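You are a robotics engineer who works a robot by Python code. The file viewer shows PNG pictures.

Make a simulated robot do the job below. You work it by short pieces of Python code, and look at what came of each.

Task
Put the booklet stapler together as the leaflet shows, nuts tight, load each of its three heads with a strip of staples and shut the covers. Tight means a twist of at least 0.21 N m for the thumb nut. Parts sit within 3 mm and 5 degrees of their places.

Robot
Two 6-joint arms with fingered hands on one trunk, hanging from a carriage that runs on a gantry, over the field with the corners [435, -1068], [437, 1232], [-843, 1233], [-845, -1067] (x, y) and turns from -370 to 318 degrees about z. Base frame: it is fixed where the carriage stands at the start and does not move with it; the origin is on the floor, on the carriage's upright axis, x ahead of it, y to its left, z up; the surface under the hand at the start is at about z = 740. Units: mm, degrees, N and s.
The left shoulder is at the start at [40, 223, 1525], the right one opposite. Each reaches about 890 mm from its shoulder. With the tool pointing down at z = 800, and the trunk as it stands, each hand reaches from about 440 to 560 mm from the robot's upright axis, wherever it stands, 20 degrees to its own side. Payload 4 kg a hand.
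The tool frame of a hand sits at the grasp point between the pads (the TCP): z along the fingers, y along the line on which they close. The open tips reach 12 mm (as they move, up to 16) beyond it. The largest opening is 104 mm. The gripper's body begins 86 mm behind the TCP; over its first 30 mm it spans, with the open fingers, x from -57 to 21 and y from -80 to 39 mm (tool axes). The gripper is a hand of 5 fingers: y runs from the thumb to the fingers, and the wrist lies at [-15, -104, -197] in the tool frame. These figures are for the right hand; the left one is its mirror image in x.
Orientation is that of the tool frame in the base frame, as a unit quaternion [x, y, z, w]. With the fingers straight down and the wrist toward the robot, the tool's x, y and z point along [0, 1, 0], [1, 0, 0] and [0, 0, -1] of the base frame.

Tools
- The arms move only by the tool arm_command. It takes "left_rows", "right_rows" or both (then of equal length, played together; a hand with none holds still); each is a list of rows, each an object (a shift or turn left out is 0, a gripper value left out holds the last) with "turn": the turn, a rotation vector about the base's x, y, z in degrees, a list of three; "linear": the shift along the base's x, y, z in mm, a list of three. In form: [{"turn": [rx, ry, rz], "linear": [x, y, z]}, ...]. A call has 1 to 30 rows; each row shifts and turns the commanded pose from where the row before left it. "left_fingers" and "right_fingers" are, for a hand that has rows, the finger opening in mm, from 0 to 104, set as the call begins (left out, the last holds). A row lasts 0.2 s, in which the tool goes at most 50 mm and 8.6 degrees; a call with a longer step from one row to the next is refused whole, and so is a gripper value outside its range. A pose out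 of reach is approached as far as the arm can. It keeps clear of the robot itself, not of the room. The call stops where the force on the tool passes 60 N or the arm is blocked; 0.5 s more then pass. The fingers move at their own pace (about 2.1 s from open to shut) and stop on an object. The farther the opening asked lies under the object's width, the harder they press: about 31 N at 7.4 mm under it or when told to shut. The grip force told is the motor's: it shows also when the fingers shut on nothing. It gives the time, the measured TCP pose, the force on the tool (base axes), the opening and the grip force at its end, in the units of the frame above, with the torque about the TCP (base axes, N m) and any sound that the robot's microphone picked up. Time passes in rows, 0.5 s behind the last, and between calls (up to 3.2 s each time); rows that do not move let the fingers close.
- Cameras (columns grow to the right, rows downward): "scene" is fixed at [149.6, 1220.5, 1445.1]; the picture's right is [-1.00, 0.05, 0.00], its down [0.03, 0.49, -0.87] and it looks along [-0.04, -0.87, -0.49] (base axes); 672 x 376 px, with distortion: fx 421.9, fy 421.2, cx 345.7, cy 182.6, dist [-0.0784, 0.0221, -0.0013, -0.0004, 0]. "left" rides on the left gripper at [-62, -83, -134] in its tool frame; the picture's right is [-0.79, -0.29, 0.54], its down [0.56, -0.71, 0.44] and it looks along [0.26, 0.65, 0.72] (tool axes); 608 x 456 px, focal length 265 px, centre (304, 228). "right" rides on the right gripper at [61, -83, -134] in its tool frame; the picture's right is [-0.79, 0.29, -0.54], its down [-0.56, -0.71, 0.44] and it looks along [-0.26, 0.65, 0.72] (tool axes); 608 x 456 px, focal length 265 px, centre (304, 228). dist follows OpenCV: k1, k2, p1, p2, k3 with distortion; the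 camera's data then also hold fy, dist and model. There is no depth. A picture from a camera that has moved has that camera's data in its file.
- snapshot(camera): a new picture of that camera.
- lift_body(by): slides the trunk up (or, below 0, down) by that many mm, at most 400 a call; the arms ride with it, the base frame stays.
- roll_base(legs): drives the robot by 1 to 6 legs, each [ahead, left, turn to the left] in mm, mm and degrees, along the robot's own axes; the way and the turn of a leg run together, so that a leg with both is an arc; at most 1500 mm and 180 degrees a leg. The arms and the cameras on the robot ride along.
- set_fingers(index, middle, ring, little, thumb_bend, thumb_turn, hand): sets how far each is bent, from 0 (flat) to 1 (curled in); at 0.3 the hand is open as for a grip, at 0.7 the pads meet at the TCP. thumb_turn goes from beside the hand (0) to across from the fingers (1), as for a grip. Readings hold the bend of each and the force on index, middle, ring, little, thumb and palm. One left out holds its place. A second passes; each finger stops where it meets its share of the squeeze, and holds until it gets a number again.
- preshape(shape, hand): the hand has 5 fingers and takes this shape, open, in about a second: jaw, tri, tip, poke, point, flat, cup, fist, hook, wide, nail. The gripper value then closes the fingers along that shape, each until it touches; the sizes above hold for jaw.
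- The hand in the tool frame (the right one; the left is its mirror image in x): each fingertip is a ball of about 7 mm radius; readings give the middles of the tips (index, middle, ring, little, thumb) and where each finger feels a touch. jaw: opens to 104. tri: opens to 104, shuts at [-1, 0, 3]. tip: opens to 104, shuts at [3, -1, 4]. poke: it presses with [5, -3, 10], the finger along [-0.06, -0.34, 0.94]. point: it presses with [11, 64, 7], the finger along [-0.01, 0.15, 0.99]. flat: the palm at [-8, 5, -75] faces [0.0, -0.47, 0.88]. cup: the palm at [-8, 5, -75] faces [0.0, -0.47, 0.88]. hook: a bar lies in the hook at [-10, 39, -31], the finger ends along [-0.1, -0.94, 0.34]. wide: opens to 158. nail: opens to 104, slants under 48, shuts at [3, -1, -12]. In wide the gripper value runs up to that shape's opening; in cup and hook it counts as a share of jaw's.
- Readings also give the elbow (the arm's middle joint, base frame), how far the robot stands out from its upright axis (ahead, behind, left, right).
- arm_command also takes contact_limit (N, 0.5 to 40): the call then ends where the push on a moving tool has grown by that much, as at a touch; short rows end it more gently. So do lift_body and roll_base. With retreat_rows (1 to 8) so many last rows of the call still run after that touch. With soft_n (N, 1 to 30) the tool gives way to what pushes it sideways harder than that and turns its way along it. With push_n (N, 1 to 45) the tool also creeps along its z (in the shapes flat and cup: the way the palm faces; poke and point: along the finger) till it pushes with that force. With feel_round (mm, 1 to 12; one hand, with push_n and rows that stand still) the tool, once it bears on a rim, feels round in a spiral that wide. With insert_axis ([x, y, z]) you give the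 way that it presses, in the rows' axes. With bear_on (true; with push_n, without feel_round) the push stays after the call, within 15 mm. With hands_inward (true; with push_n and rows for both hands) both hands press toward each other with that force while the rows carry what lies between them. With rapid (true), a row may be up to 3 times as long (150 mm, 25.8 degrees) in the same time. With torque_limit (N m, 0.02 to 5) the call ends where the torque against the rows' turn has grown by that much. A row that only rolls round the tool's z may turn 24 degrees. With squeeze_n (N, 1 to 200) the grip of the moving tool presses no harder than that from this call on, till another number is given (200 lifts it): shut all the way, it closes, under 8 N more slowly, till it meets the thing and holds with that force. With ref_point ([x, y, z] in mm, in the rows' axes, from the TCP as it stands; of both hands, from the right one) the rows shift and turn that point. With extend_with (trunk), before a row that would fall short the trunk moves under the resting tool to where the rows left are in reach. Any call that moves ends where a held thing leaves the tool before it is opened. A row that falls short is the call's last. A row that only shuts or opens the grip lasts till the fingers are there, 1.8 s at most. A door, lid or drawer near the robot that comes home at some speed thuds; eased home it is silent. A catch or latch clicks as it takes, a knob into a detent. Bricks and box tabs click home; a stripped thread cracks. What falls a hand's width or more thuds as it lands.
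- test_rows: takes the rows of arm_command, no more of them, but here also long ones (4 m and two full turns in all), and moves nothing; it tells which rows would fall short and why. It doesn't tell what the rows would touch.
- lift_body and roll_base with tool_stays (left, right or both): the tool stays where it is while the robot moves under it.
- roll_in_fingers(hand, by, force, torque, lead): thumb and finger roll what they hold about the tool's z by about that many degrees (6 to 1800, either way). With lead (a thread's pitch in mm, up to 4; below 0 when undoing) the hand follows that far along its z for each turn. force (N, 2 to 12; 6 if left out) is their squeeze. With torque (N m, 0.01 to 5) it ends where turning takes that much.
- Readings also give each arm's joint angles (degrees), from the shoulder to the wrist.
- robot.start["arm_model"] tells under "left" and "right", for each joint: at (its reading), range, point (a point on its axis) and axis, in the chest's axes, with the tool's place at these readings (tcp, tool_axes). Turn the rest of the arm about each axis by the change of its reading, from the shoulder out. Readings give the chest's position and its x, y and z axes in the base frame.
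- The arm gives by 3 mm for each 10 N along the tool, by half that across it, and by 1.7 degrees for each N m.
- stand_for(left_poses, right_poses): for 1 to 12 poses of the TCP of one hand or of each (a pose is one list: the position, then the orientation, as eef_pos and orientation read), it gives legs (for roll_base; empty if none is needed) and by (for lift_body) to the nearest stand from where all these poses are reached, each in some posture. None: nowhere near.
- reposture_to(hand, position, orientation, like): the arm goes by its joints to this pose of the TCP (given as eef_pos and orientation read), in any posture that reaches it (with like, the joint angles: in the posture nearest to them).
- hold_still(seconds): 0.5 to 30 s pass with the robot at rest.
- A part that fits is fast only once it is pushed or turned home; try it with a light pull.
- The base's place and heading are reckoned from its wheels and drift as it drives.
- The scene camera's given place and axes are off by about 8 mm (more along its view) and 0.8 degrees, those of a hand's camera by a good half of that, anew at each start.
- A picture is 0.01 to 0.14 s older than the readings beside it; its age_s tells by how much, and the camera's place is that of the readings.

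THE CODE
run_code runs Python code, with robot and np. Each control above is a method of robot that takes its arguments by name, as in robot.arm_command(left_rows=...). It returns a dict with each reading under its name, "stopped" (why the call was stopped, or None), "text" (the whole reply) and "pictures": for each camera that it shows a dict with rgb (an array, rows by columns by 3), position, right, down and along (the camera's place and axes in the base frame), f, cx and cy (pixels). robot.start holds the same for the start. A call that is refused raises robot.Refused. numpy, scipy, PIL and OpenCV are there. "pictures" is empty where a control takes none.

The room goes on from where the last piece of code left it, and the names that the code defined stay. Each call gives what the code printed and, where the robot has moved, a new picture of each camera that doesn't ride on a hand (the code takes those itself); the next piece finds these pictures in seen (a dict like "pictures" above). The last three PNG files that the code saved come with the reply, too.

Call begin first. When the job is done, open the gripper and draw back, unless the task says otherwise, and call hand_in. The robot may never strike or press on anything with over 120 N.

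Request:
begin()

```text
The code runs in /workdir/runs/start0.
clock: 0.0
left_eef_pos: [592.1, 424.2, 1039.1]
left_orientation: [0.707, 0.708, 0.0, 0.0]
left_force: [0.2, -0.4, -0.2]
left_ft_torque: [0.0, 0.0, -0.02]
left_finger_gap: 103.8
left_gripper_force: 0.1
left_shape: jaw
left_bend: [0.3, 0.3, 0.3, 0.3, 0.3, 0.98]
left_finger forces: [0.0, 0.0, 0.0, 0.1, 0.1, 0.0]
left_fingertips: [[-11.2, 57.5, 2.8], [10.1, 59.2, 4.3], [31.1, 59.4, 0.7], [54.6, 55.4, -18.5], [0.2, -59.2, 1.8]]
left_joint angles: [21.2, 19.8, 0.0, 74.5, 22.2, -59.7, -6.0]
left_elbow: [186.3, 341.3, 1235.8]
right_eef_pos: [303.3, -443.5, 1039.8]
right_orientation: [0.706, 0.708, -0.001, -0.001]
right_force: [0.6, -0.2, 1.1]
right_ft_torque: [-0.01, 0.0, 0.0]
right_finger_gap: 103.5
right_gripper_force: 0.0
right_shape: jaw
right_bend: [0.3, 0.3, 0.3, 0.3, 0.3, 0.98]
right_finger forces: [0.0, 0.0, 0.0, 0.1, 0.1, 0.1]
right_fingertips: [[10.4, 57.3, 2.5], [-9.0, 58.2, 3.9], [-30.9, 58.6, 0.2], [-55.3, 55.0, -18.2], [-0.4, -59.7, 2.6]]
right_joint angles: [-49.3, 59.1, 0.0, 117.2, 6.5, -29.3, 53.3]
right_elbow: [-73.3, -515.9, 1388.5]
trunk travel left (down, up): [-698.0, 102.0]
robot x, y, heading: [-3.6, 2.9, -0.1]
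stands out: [668.0, 149.0, 487.0, 598.0]
chest position: [0.3, -1.4, 1524.9]
chest axes: [[1.0, 0.0, 0.0], [0.0, 1.0, 0.0], [0.0, 0.0, 1.0]]
at 0 s; pictures: scene
```

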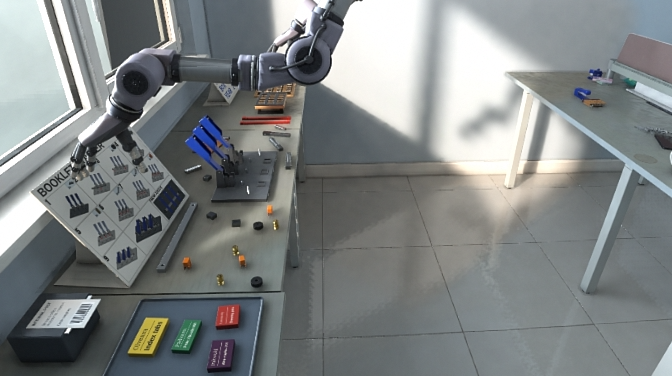

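```python
from PIL import Image
import cv2, json, os
print(robot.start.keys())
print(robot.start['arm_model'])
def save(p,name,scale=1):
    im=Image.fromarray(p['rgb'])
    if scale!=1: im=im.resize((int(im.width*scale),int(im.height*scale)),Image.LANCZOS)
    im.save(name)
L=robot.snapshot(camera='left'); R=robot.snapshot(camera='right'); S=robot.snapshot(camera='scene')
print(L.keys()); print({k:v for k,v in L['pictures']['left'].items() if k!='rgb'})
save(L['pictures']['left'],'l.png',2);save(R['pictures']['right'],'r.png',2);save(S['pictures']['scene'],'s.png',2.5)
print(L['text'])
```

```text
dict_keys(['stopped', 'text', 'clock', 'left_eef_pos', 'left_orientation', 'left_force', 'left_ft_torque', 'left_finger_gap', 'left_gripper_force', 'left_shape', 'left_bend', 'left_finger forces', 'left_fingertips', 'left_joint angles', 'left_elbow', 'right_eef_pos', 'right_orientation', 'right_force', 'right_ft_torque', 'right_finger_gap', 'right_gripper_force', 'right_shape', 'right_bend', 'right_finger forces', 'right_fingertips', 'right_joint angles', 'right_elbow', 'trunk travel left (down, up)', 'robot x, y, heading', 'stands out', 'chest position', 'chest axes', 'pictures', 'arm_model'])
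{'left': {'at': [21.2, 19.79, 0.0, 74.48, 22.17, -59.68, -6.02], 'range': [[-66.0, 170.0], [-23.0, 147.0], [0.0, 0.0], [2.0, 144.0], [-164.0, 164.0], [-115.0, 115.0], [-172.0, 172.0]], 'point': [[40.0, 152.4, 0.0], [40.0, 223.0, 0.0], [75.1, 258.0, -90.5], [185.3, 339.5, -290.9], [285.5, 358.4, -308.2], [488.0, 439.6, -288.3], [521.1, 439.6, -332.2]], 'axis': [[0.0, -1.0, 0.0], [0.9323, 0.0, 0.3616], [0.0, 0.0, 0.0], [0.1224, -0.9409, -0.3157], [-0.9894, -0.0906, -0.1136], [0.0838, -0.9945, 0.063], [-0.6019, -0.0001, 0.7986]], 'slides': [False, False, False, False, False, False, False], 'tcp': [592.5, 424.6, -485.5], 'tool_axes': [[-0.0001, 1.0, 0.0001], [1.0, 0.0001, 0.0001], [0.0001, 0.0001, -1.0]]}, 'right': {'at': [-49.29, 59.11, 0.0, 117.24, 6.55, -29.29, 53.33], 'range': [[-66.0, 170.0], [-23.0, 147.0], [0.0, 0.0], [2.0, 144.0], [-164.0, 164.0], [-115.0, 115.0], [-172.0, 172.0]], 'point': [[40.0, -152.3, 0.0], [40.0, -223.0, 0.0], [-0.2, -311.6, -34.5], [-74.2, -518.3, -138.1], [-0.7, -502.6, -209.1], [198.6, -457.4, -288.3], [231.7, -457.4, -332.2]], 'axis': [[0.0, -1.0, 0.0], [-0.6522, 0.0, 0.7581], [0.0, 0.0, 0.0], [0.6506, -0.5134, 0.5597], [0.758, 0.3928, -0.5207], [0.6409, -0.597, 0.4825], [0.6017, 0.0005, -0.7987]], 'slides': [False, False, False, False, False, False, False], 'tcp': [303.0, -442.3, -485.6], 'tool_axes': [[-0.0004, 1.0, 0.0003], [1.0, 0.0004, -0.0001], [-0.0001, 0.0003, -1.0]]}}
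dict_keys(['stopped', 'text', 'taken', 'pictures'])
{'position': array([ 510.4,  363.4, 1173.1]), 'right': array([-0.2894, -0.7881, -0.5433]), 'down': array([-0.7047,  0.5595, -0.4362]), 'along': array([ 0.6478,  0.2566, -0.7173]), 'f': 265.4, 'cx': 304.0, 'cy': 228.0, 'age_s': 0.085}
taken
at 0 s; pictures: l.png, r.png, s.png
```

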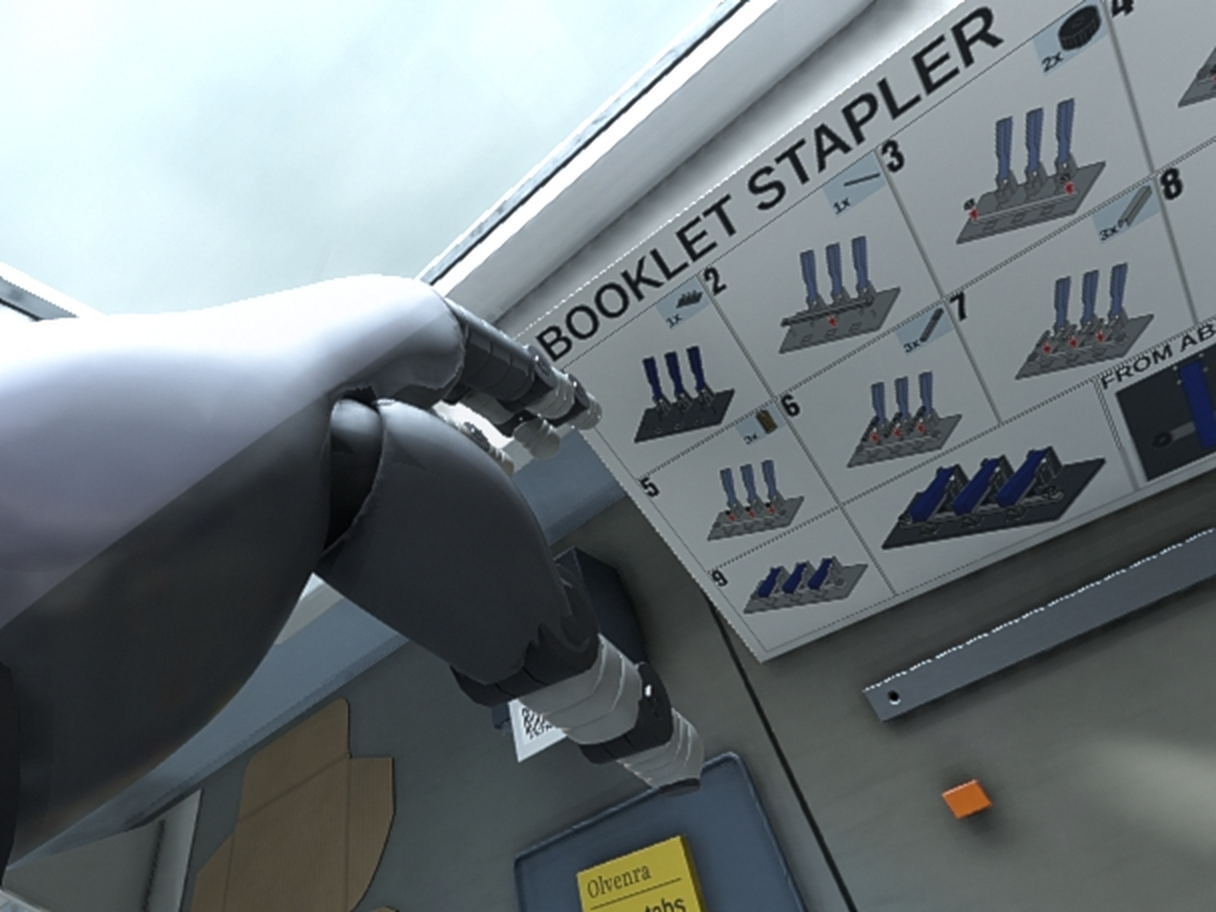

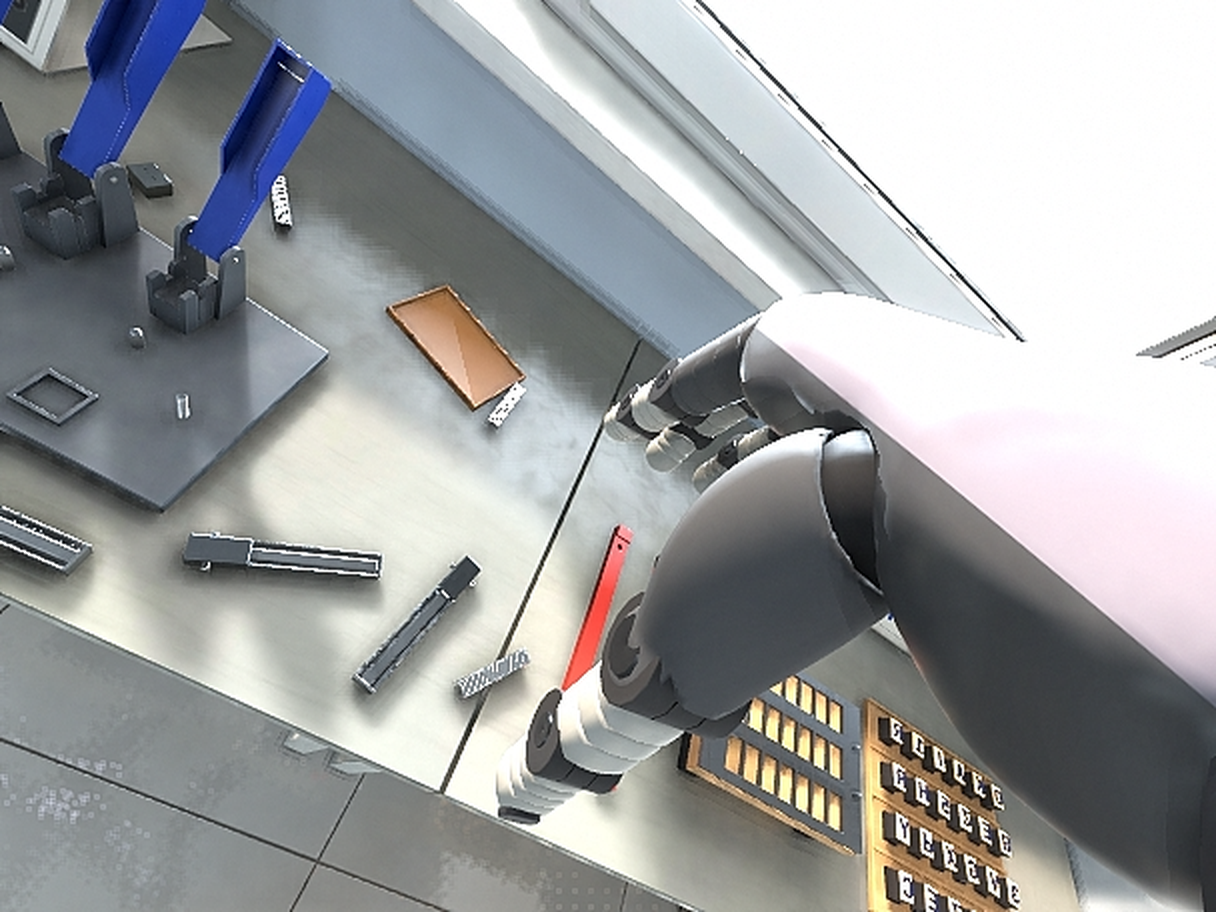

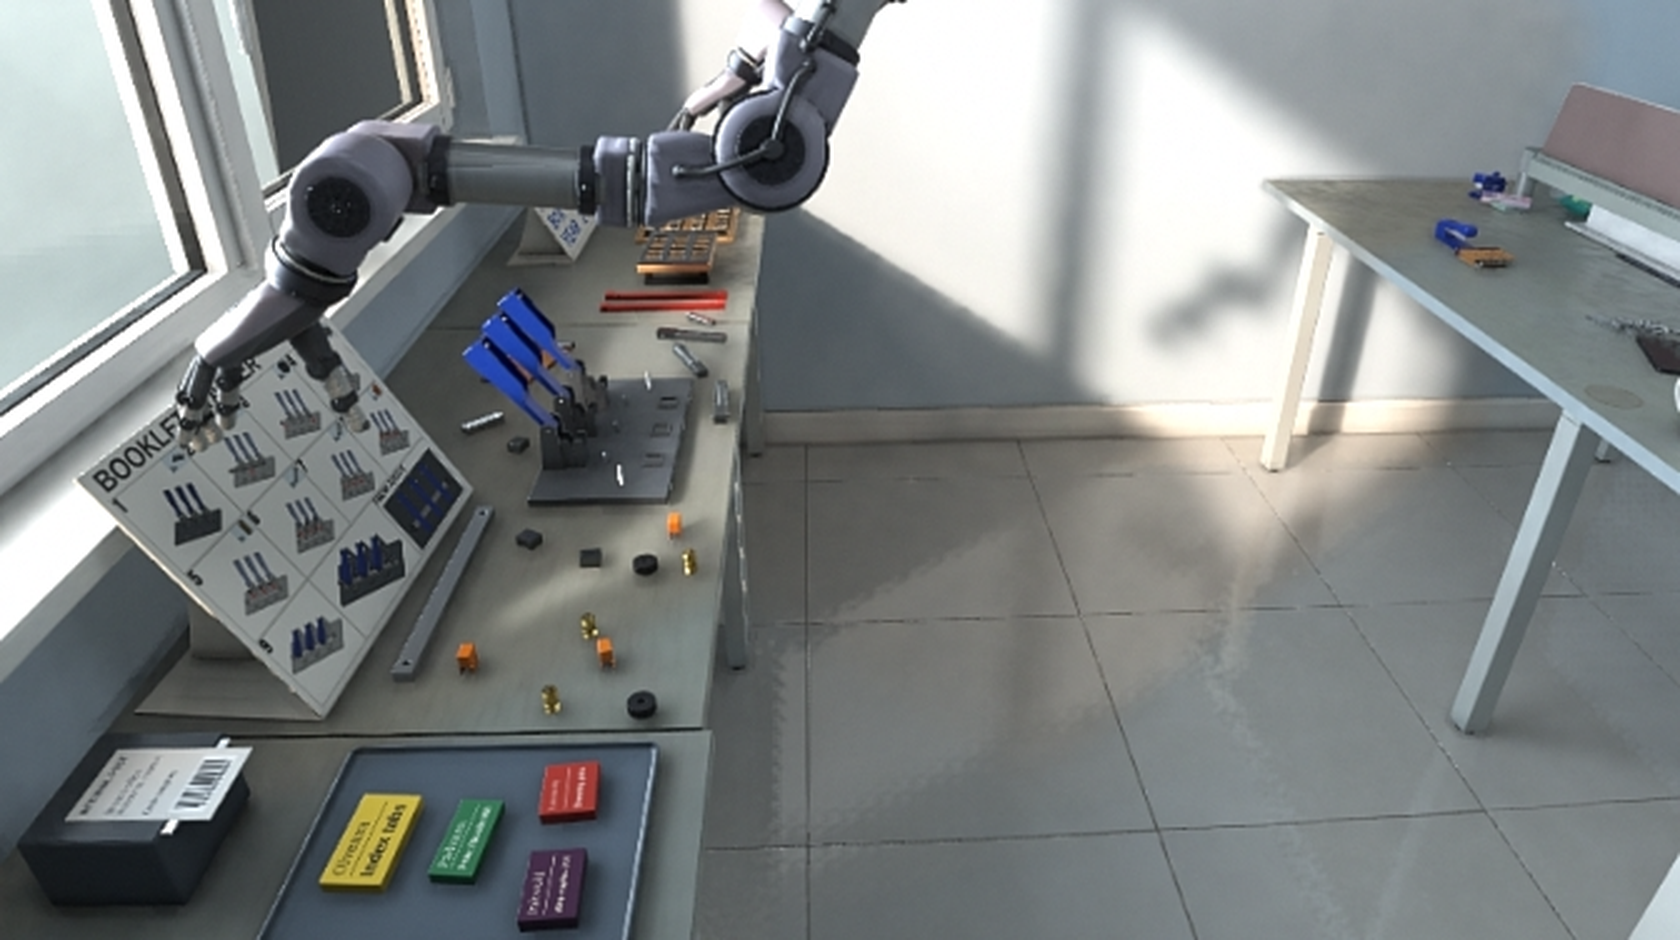

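```python
from scipy.spatial.transform import Rotation as Rot, Slerp
from PIL import ImageDraw
import time
np.set_printoptions(precision=1,suppress=True,linewidth=160)
A=np.array
ST={k:v for k,v in robot.start.items()}
def upd(r):
    for k,v in r.items():
        if k not in('pictures',): ST[k]=v
    return r
def pos(h): return A(ST[h+'_eef_pos'],float)
def ori(h): return Rot.from_quat(ST[h+'_orientation'])
def unit(v): v=A(v,float); return v/np.linalg.norm(v)
def ray(p,u,v):
    if 'dist' in p:
        K=A([[p['f'],0,p['cx']],[0,p['fy'],p['cy']],[0,0,1]])
        x,y=cv2.undistortPoints(A([[[u,v]]],float),K,A(p['dist'],float))[0,0]
    else: x=(u-p['cx'])/p['f']; y=(v-p['cy'])/p['f']
    return A(p['position'],float),unit(x*A(p['right'])+y*A(p['down'])+A(p['along']))
def onz(p,u,v,z):
    o,d=ray(p,u,v); return o+d*(z-o[2])/d[2]
def proj(p,X):
    X=A(X,float); d=X-A(p['position'])
    x=d@A(p['right']); y=d@A(p['down']); z=d@A(p['along'])
    x=x/z;y=y/z
    if 'dist' in p:
        k1,k2,p1,p2,k3=p['dist']; r2=x*x+y*y; c=1+k1*r2+k2*r2**2+k3*r2**3
        x,y=x*c+2*p1*x*y+p2*(r2+2*x*x), y*c+p1*(r2+2*y*y)+2*p2*x*y
        return np.stack([p['f']*x+p['cx'],p['fy']*y+p['cy']],-1)
    return np.stack([p['f']*x+p['cx'],p['f']*y+p['cy']],-1)
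def tri(obs):
    M=np.zeros((3,3));b=np.zeros(3);rs=[]
    for p,u,v in obs:
        o,d=ray(p,u,v);P=np.eye(3)-np.outer(d,d);M+=P;b+=P@o;rs.append((o,P))
    X=np.linalg.solve(M,b)
    return X,A([np.linalg.norm(P@(X-o)) for o,P in rs])
def snap(c):
    p=robot.snapshot(camera=c)['pictures'][c]
    if c!='scene': p['tcp']=pos(c); p['R']=ori(c)
    return p
def ortho(p,x0,x1,y0,y1,z,s=3,grid=20,name=None):
    # top view: up=+x, left=+y
    W=int((y1-y0)*s);H=int((x1-x0)*s)
    yy,xx=np.meshgrid(y1-(np.arange(W)+.5)/s,x1-(np.arange(H)+.5)/s)
    X=np.stack([xx,yy,np.full_like(xx,z)],-1)
    uv=proj(p,X).astype(np.float32)
    im=cv2.remap(p['rgb'],uv[...,0],uv[...,1],cv2.INTER_CUBIC)
    im[((X-A(p['position']))@A(p['along']))<=0]=0
    im=Image.fromarray(im); d=ImageDraw.Draw(im,'RGBA')
    if grid:
        for x in range(int(np.ceil(x0/grid))*grid,int(x1)+1,grid):
            d.line([(0,(x1-x)*s),(W,(x1-x)*s)],fill=(0,255,255,50)); d.text((2,(x1-x)*s-10),str(x),fill=(255,255,0,255))
        for y in range(int(np.ceil(y0/grid))*grid,int(y1)+1,grid):
            d.line([((y1-y)*s,0),((y1-y)*s,H)],fill=(0,255,255,50)); d.text(((y1-y)*s+2,2),str(y),fill=(255,255,0,255))
    if name: im.save(name)
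    return im
l0=L['pictures']['left'];r0=R['pictures']['right'];s0=S['pictures']['scene']
print({k:v for k,v in s0.items() if k!='rgb'})
ortho(s0,150,750,-500,500,740,1.5,50,'s.png')
ortho(r0,150,750,-500,100,740,2,50,'r.png')
print(tri([(l0,762/2,660/2),(s0,322/2.5,716/2.5)]))
print(tri([(l0,894/2,697/2),(s0,404/2.5,664/2.5)]))
print(tri([(l0,530/2,335/2),(s0,76/2.5,478/2.5)]))
print(onz(s0,470/2.5,487/2.5,745))
```

```text
{'position': array([ 149.6, 1220.5, 1445.1]), 'right': array([-1. ,  0.1,  0. ]), 'down': array([ 0. ,  0.5, -0.9]), 'along': array([-0. , -0.9, -0.5]), 'f': 421.9, 'cx': 345.7, 'cy': 182.6, 'fy': 421.2, 'dist': array([-0.1,  0. , -0. , -0. ,  0. ]), 'model': 'radial', 'age_s': 0.076}
(array([628.2, 461.6, 750.3]), array([1., 1.]))
(array([569.5, 393. , 754.9]), array([0.4, 0.4]))
(array([ 781.9,  441.2, 1003.8]), array([2., 2.]))
[602.9  27.8 745. ]
at 0 s; pictures: s.png, r.png
```

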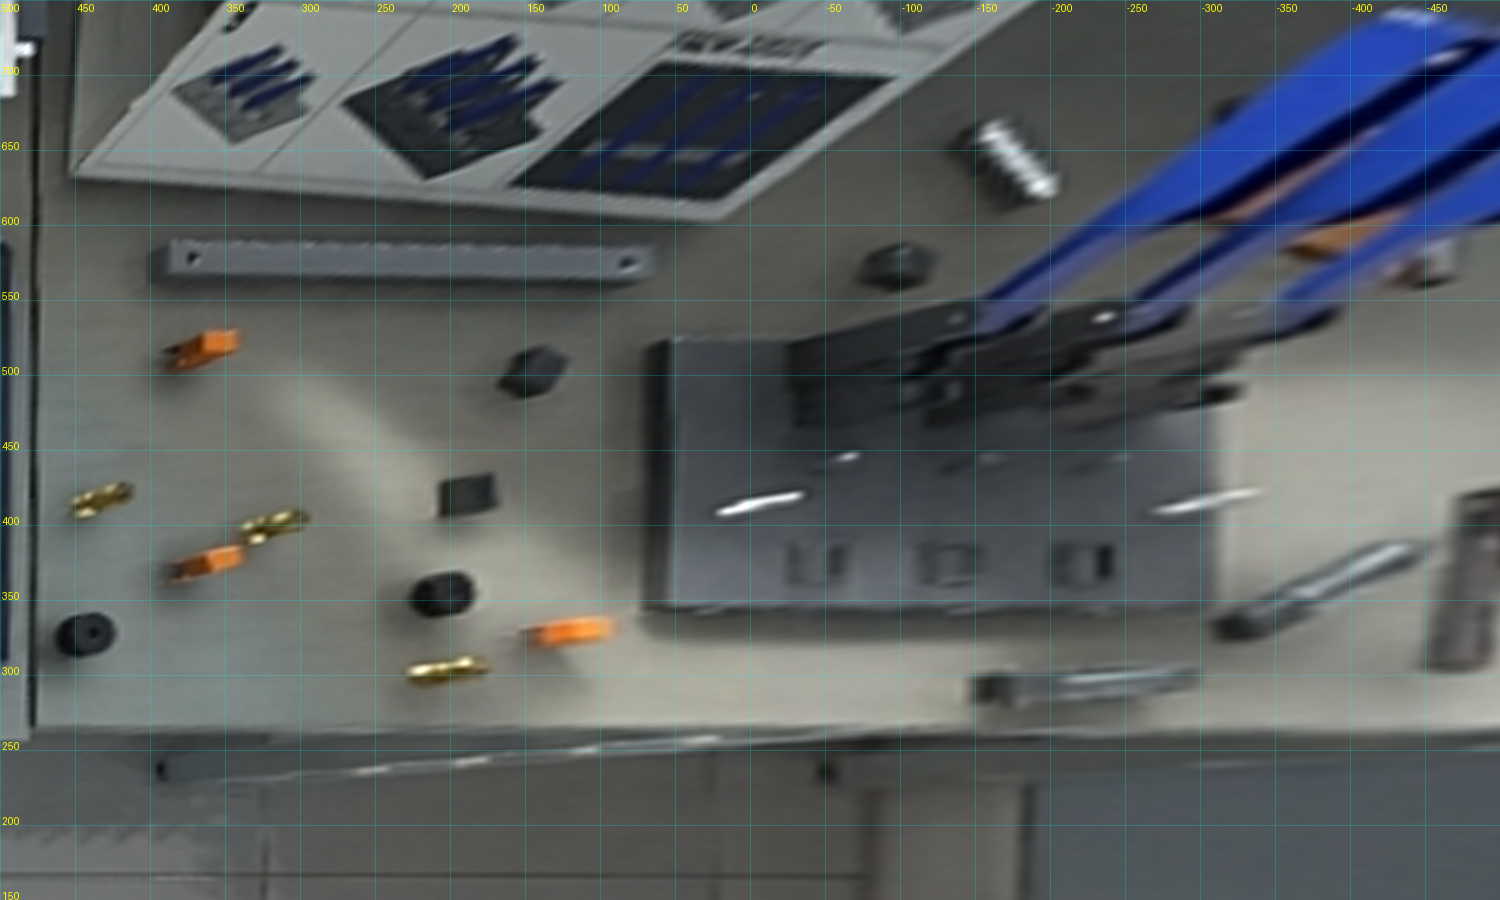

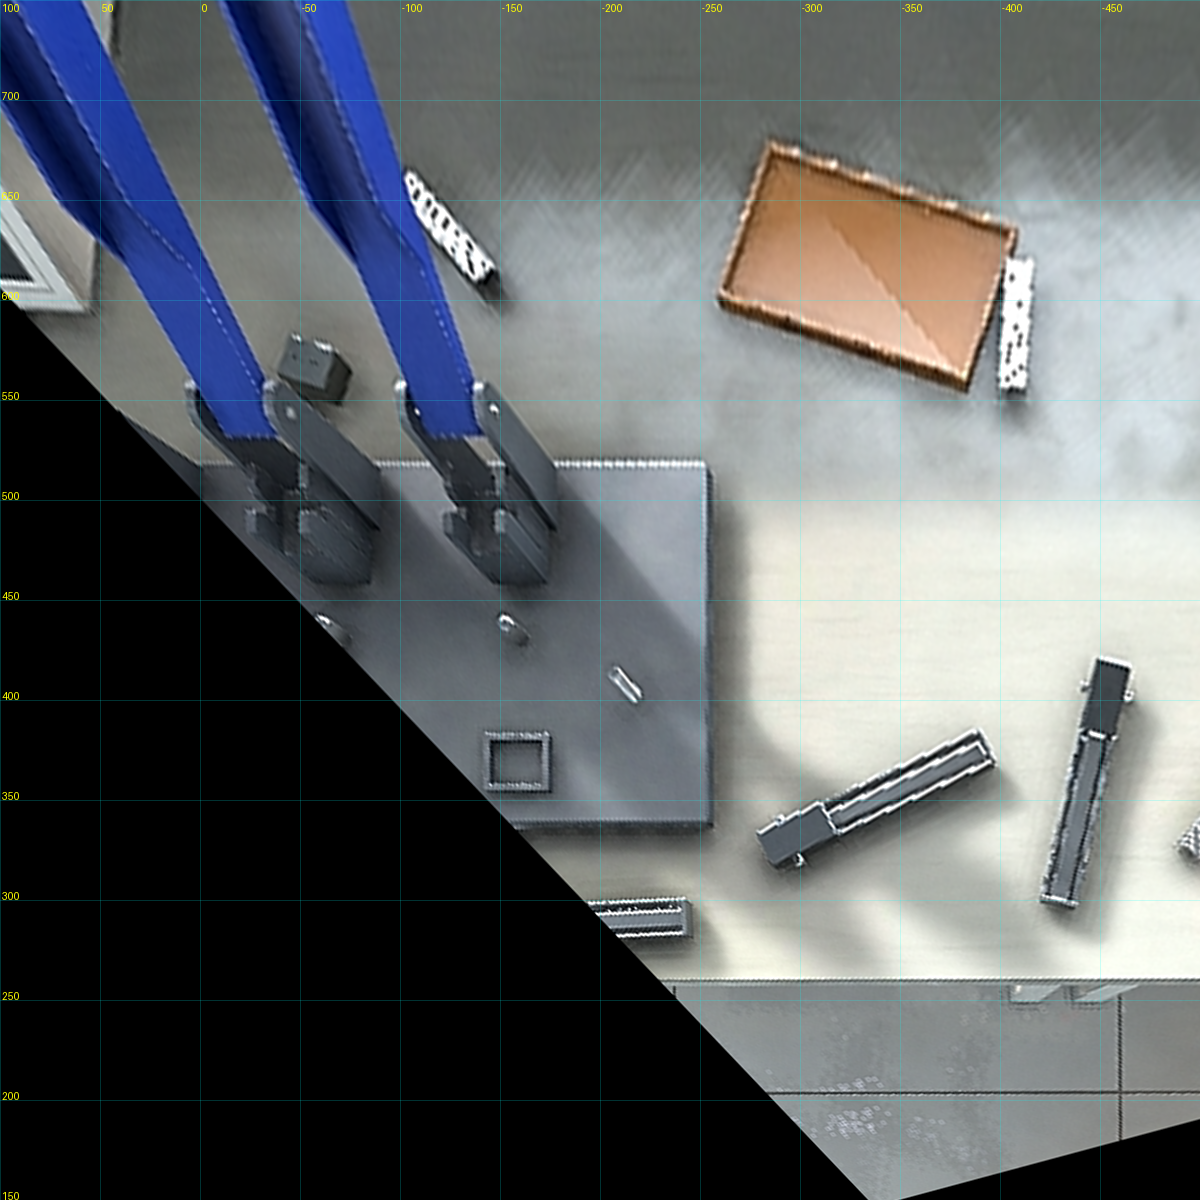

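```python
R0=Rot.from_matrix(A([[0,1,0],[1,0,0],[0,0,-1]],float).T)
def Rz(a): return Rot.from_euler('z',a,degrees=True)
def Ry(a): return Rot.from_euler('y',a,degrees=True)
def Rx(a): return Rot.from_euler('x',a,degrees=True)
def mkrows(p0,r0,p1,r1,step=35,astep=7,n=None):
    d=A(p1,float)-p0; rv=np.degrees((r1*r0.inv()).as_rotvec())
    if n is None: n=max(1,int(np.ceil(max(np.linalg.norm(d)/step,np.linalg.norm(rv)/astep))))
    return [{'linear':(d/n).tolist(),'turn':(rv/n).tolist()} for i in range(n)]
def brief(h,r=None):
    r=r or ST
    e=(ori(h)*R0.inv()).as_euler('zyx',degrees=True)
    s=f"{h} p={pos(h)} zyx={e} F={A(r[h+'_force'])} T={r[h+'_ft_torque']} gap={r[h+'_finger_gap']} gf={r[h+'_gripper_force']} ff={r[h+'_finger forces']} t={r['clock']}"
    if r.get('stopped'): s+=' STOP:'+str(r['stopped'])
    print(s)
def cmd(h,rows,fingers=None,quiet=False,**kw):
    a={h+'_rows':rows}
    if fingers is not None: a[h+'_fingers']=float(fingers)
    r=upd(robot.arm_command(**a,**kw))
    if not quiet: brief(h,r)
    return r
def go(h,p=None,r=None,step=35,astep=7,fingers=None,quiet=False,n=None,**kw):
    p=pos(h) if p is None else A(p,float); r=ori(h) if r is None else r
    rows=mkrows(pos(h),ori(h),p,r,step,astep,n)
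    while rows:
        res=cmd(h,rows[:30],fingers,quiet=True,**kw); rows=rows[30:]
        if res['stopped']: break
    if not quiet: brief(h,res)
    err=np.linalg.norm(pos(h)-p); ae=np.degrees((ori(h)*r.inv()).magnitude())
    if (err>4 or ae>2) and not res['stopped']: print('  !! off target by',round(err,1),round(ae,1)); 
    return res
def test(h,p,r):
    return robot.test_rows(**{h+'_rows':mkrows(pos(h),ori(h),p,r,n=6)})['text']
print(test('left',[520,330,980],Rz(-10)*Ry(-10)*R0))
r=go('left',[520,330,980],Rz(-10)*Ry(-10)*R0)
print(r['text'])
l1=snap('left');save(l1,'l.png',2.5)
```

```text
every row is in reach
left fingertips at the last pose, as now bent (base frame): [[575.0, 309.0, 987.0], [580.0, 330.0, 987.0], [583.0, 351.0, 991.0], [580.0, 376.0, 1008.0], [464.0, 341.0, 968.0]]
left p=[520.4 329.4 978.3] zyx=[-10.1 -10.1  -1.7] F=[-0.6 -0.4 -0.3] T=[-0.03, -0.03, 0.01] gap=103.8 gf=0.0 ff=[0.1, 0.0, 0.0, 0.0, 0.0, 0.0] t=1.4
clock: 1.4
left_eef_pos: [520.4, 329.4, 978.3]
left_orientation: [0.763, 0.641, 0.058, 0.068]
left_force: [-0.6, -0.4, -0.3]
left_ft_torque: [-0.03, -0.03, 0.01]
left_finger_gap: 103.8
left_gripper_force: 0.0
left_shape: jaw
left_bend: [0.3, 0.3, 0.3, 0.3, 0.3, 0.98]
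left_finger forces: [0.1, 0.0, 0.0, 0.0, 0.0, 0.0]
left_fingertips: [[-11.2, 57.5, 2.8], [10.1, 59.2, 4.3], [31.1, 59.4, 0.7], [54.6, 55.4, -18.5], [0.2, -59.2, 1.8]]
left_joint angles: [1.4, 12.9, 0.0, 89.7, 23.4, -44.9, -14.4]
left_elbow: [80.6, 302.8, 1189.5]
right_eef_pos: [303.3, -443.6, 1039.8]
right_orientation: [0.706, 0.708, -0.001, -0.001]
right_force: [0.1, 0.0, 0.1]
right_ft_torque: [-0.01, -0.01, 0.01]
right_finger_gap: 103.5
right_gripper_force: 0.0
right_shape: jaw
right_bend: [0.3, 0.3, 0.3, 0.3, 0.3, 0.98]
right_finger forces: [0.0, 0.0, 0.1, 0.0, 0.0, 0.0]
right_fingertips: [[10.4, 57.3, 2.5], [-9.0, 58.2, 3.9], [-30.9, 58.6, 0.2], [-55.3, 55.0, -18.2], [-0.4, -59.7, 2.6]]
right_joint angles: [-49.3, 59.1, 0.0, 117.2, 6.6, -29.3, 53.3]
right_elbow: [-73.3, -515.9, 1388.5]
left joints allow a turn about the tool's z of: [150.0, -180.0]
trunk travel left (down, up): [-698.0, 102.0]
robot x, y, heading: [-3.6, 2.9, -0.1]
stands out: [595.0, 149.0, 411.0, 598.0]
chest position: [0.3, -1.4, 1524.9]
chest axes: [[1.0, 0.0, 0.0], [0.0, 1.0, 0.0], [0.0, 0.0, 1.0]]
at 1 s; pictures: scene, l.png
```

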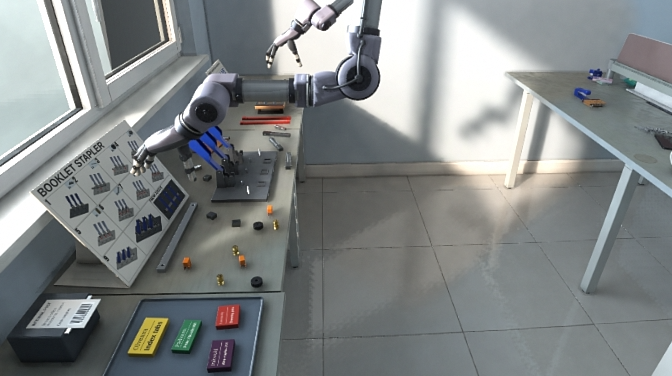

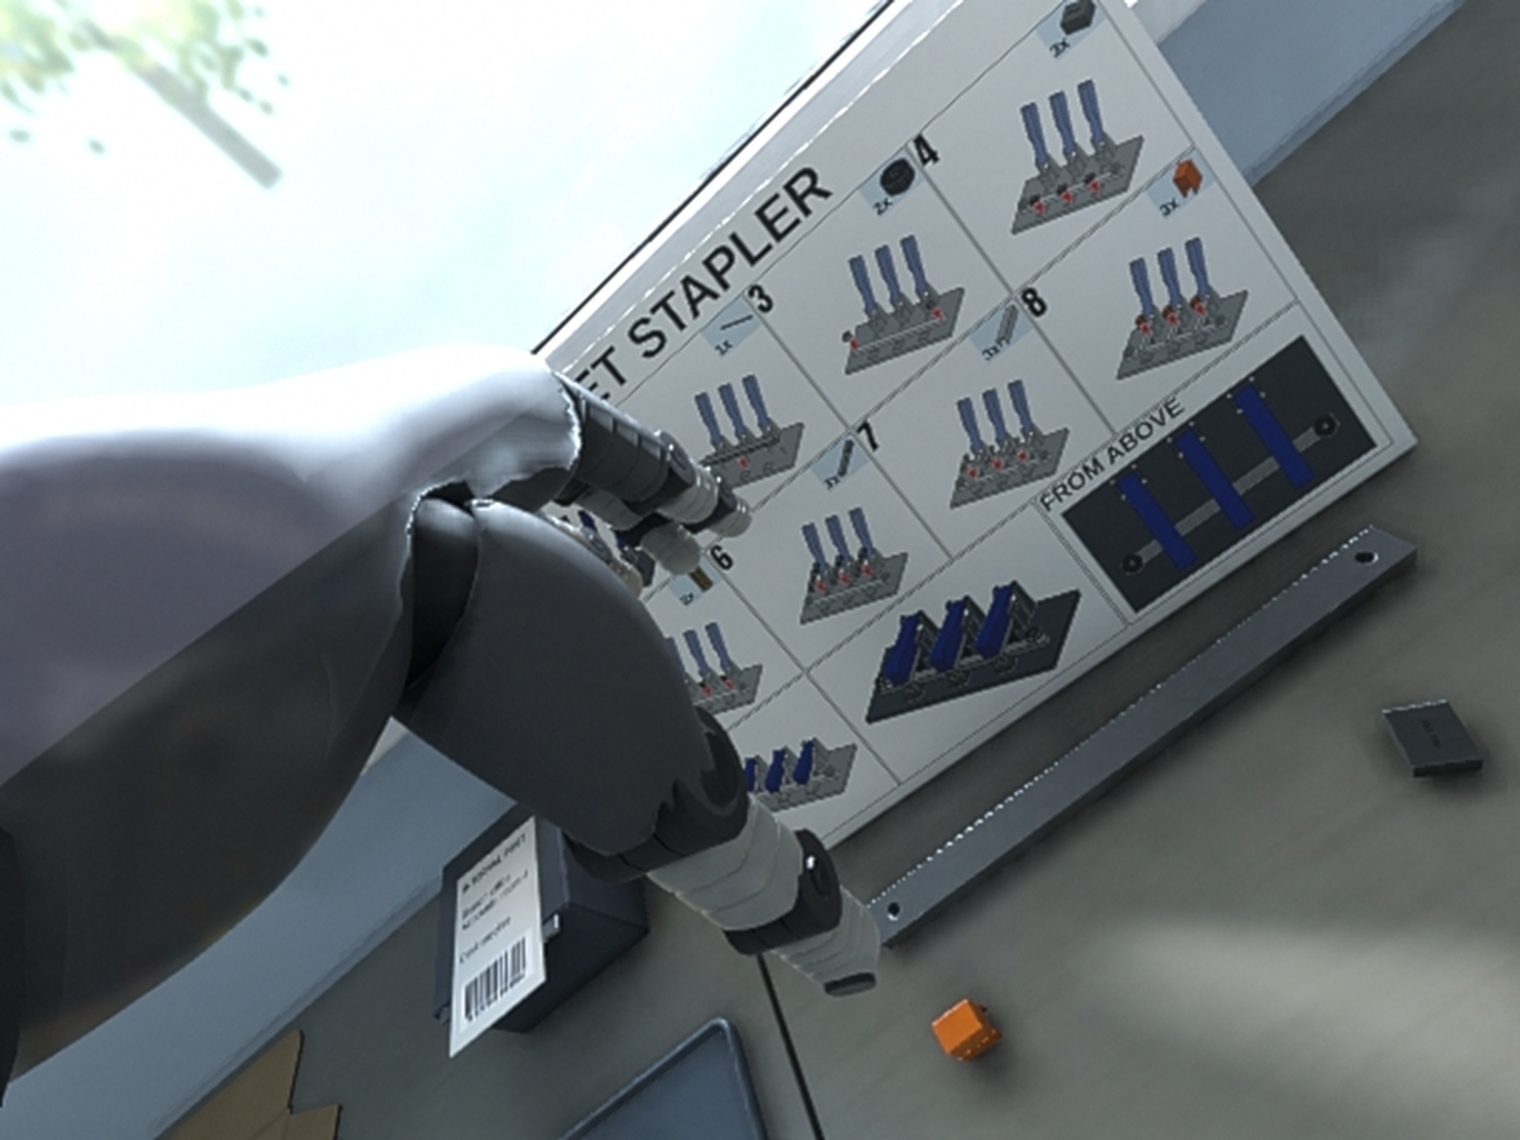

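```python
P1=tri([(l0,762/2,660/2),(s0,322/2.5,716/2.5)])[0]
P2,e=tri([(l1,1418/2.5,443/2.5),(s0,470/2.5,487/2.5)]);print(P2,e)
P3=tri([(l0,530/2,335/2),(s0,76/2.5,478/2.5)])[0]
ex=unit(P2-P1); ey=P3-P1; ey=unit(ey-ex*(ey@ex)); nl=np.cross(ex,ey)
print(ex*100,ey*100,nl*100,np.linalg.norm(P2-P1),np.linalg.norm(P3-P1))
def leaf(p,a0,a1,b0,b1,s,name):
    W=int((a1-a0)*s);H=int((b1-b0)*s)
    aa,bb=np.meshgrid(a0+np.arange(W)/s,b1-np.arange(H)/s)
    X=P1+aa[...,None]*ex+bb[...,None]*ey
    uv=proj(p,X).astype(np.float32)
    im=cv2.remap(p['rgb'],uv[...,0],uv[...,1],cv2.INTER_LANCZOS4)
    Image.fromarray(im).save(name); return im
leaf(l1,-10,430,-10,310,3,'lf.png')
r=go('left',[610,300,930],Rz(0)*Ry(-20)*R0)
l2=snap('left');save(l2,'l.png',2.5)
leaf(l2,100,430,-10,310,4.5,'lf2.png');
```

```text
[593.5  48.5 756.6] [1.6 1.6]
[ -8.4 -99.6   1.5] [52.1 -3.1 85.3] [-85.    7.9  52.2] 414.6036689011692 297.1318910234295
left p=[610.2 300.6 932. ] zyx=[ -0.2 -19.5  -0.4] F=[-0.1  0.7 -0.9] T=[0.03, -0.03, -0.02] gap=103.8 gf=0.0 ff=[0.0, 0.0, 0.0, 0.0, 0.1, 0.1] t=2.7
at 3 s; pictures: scene, lf.png, l.png, lf2.png
```

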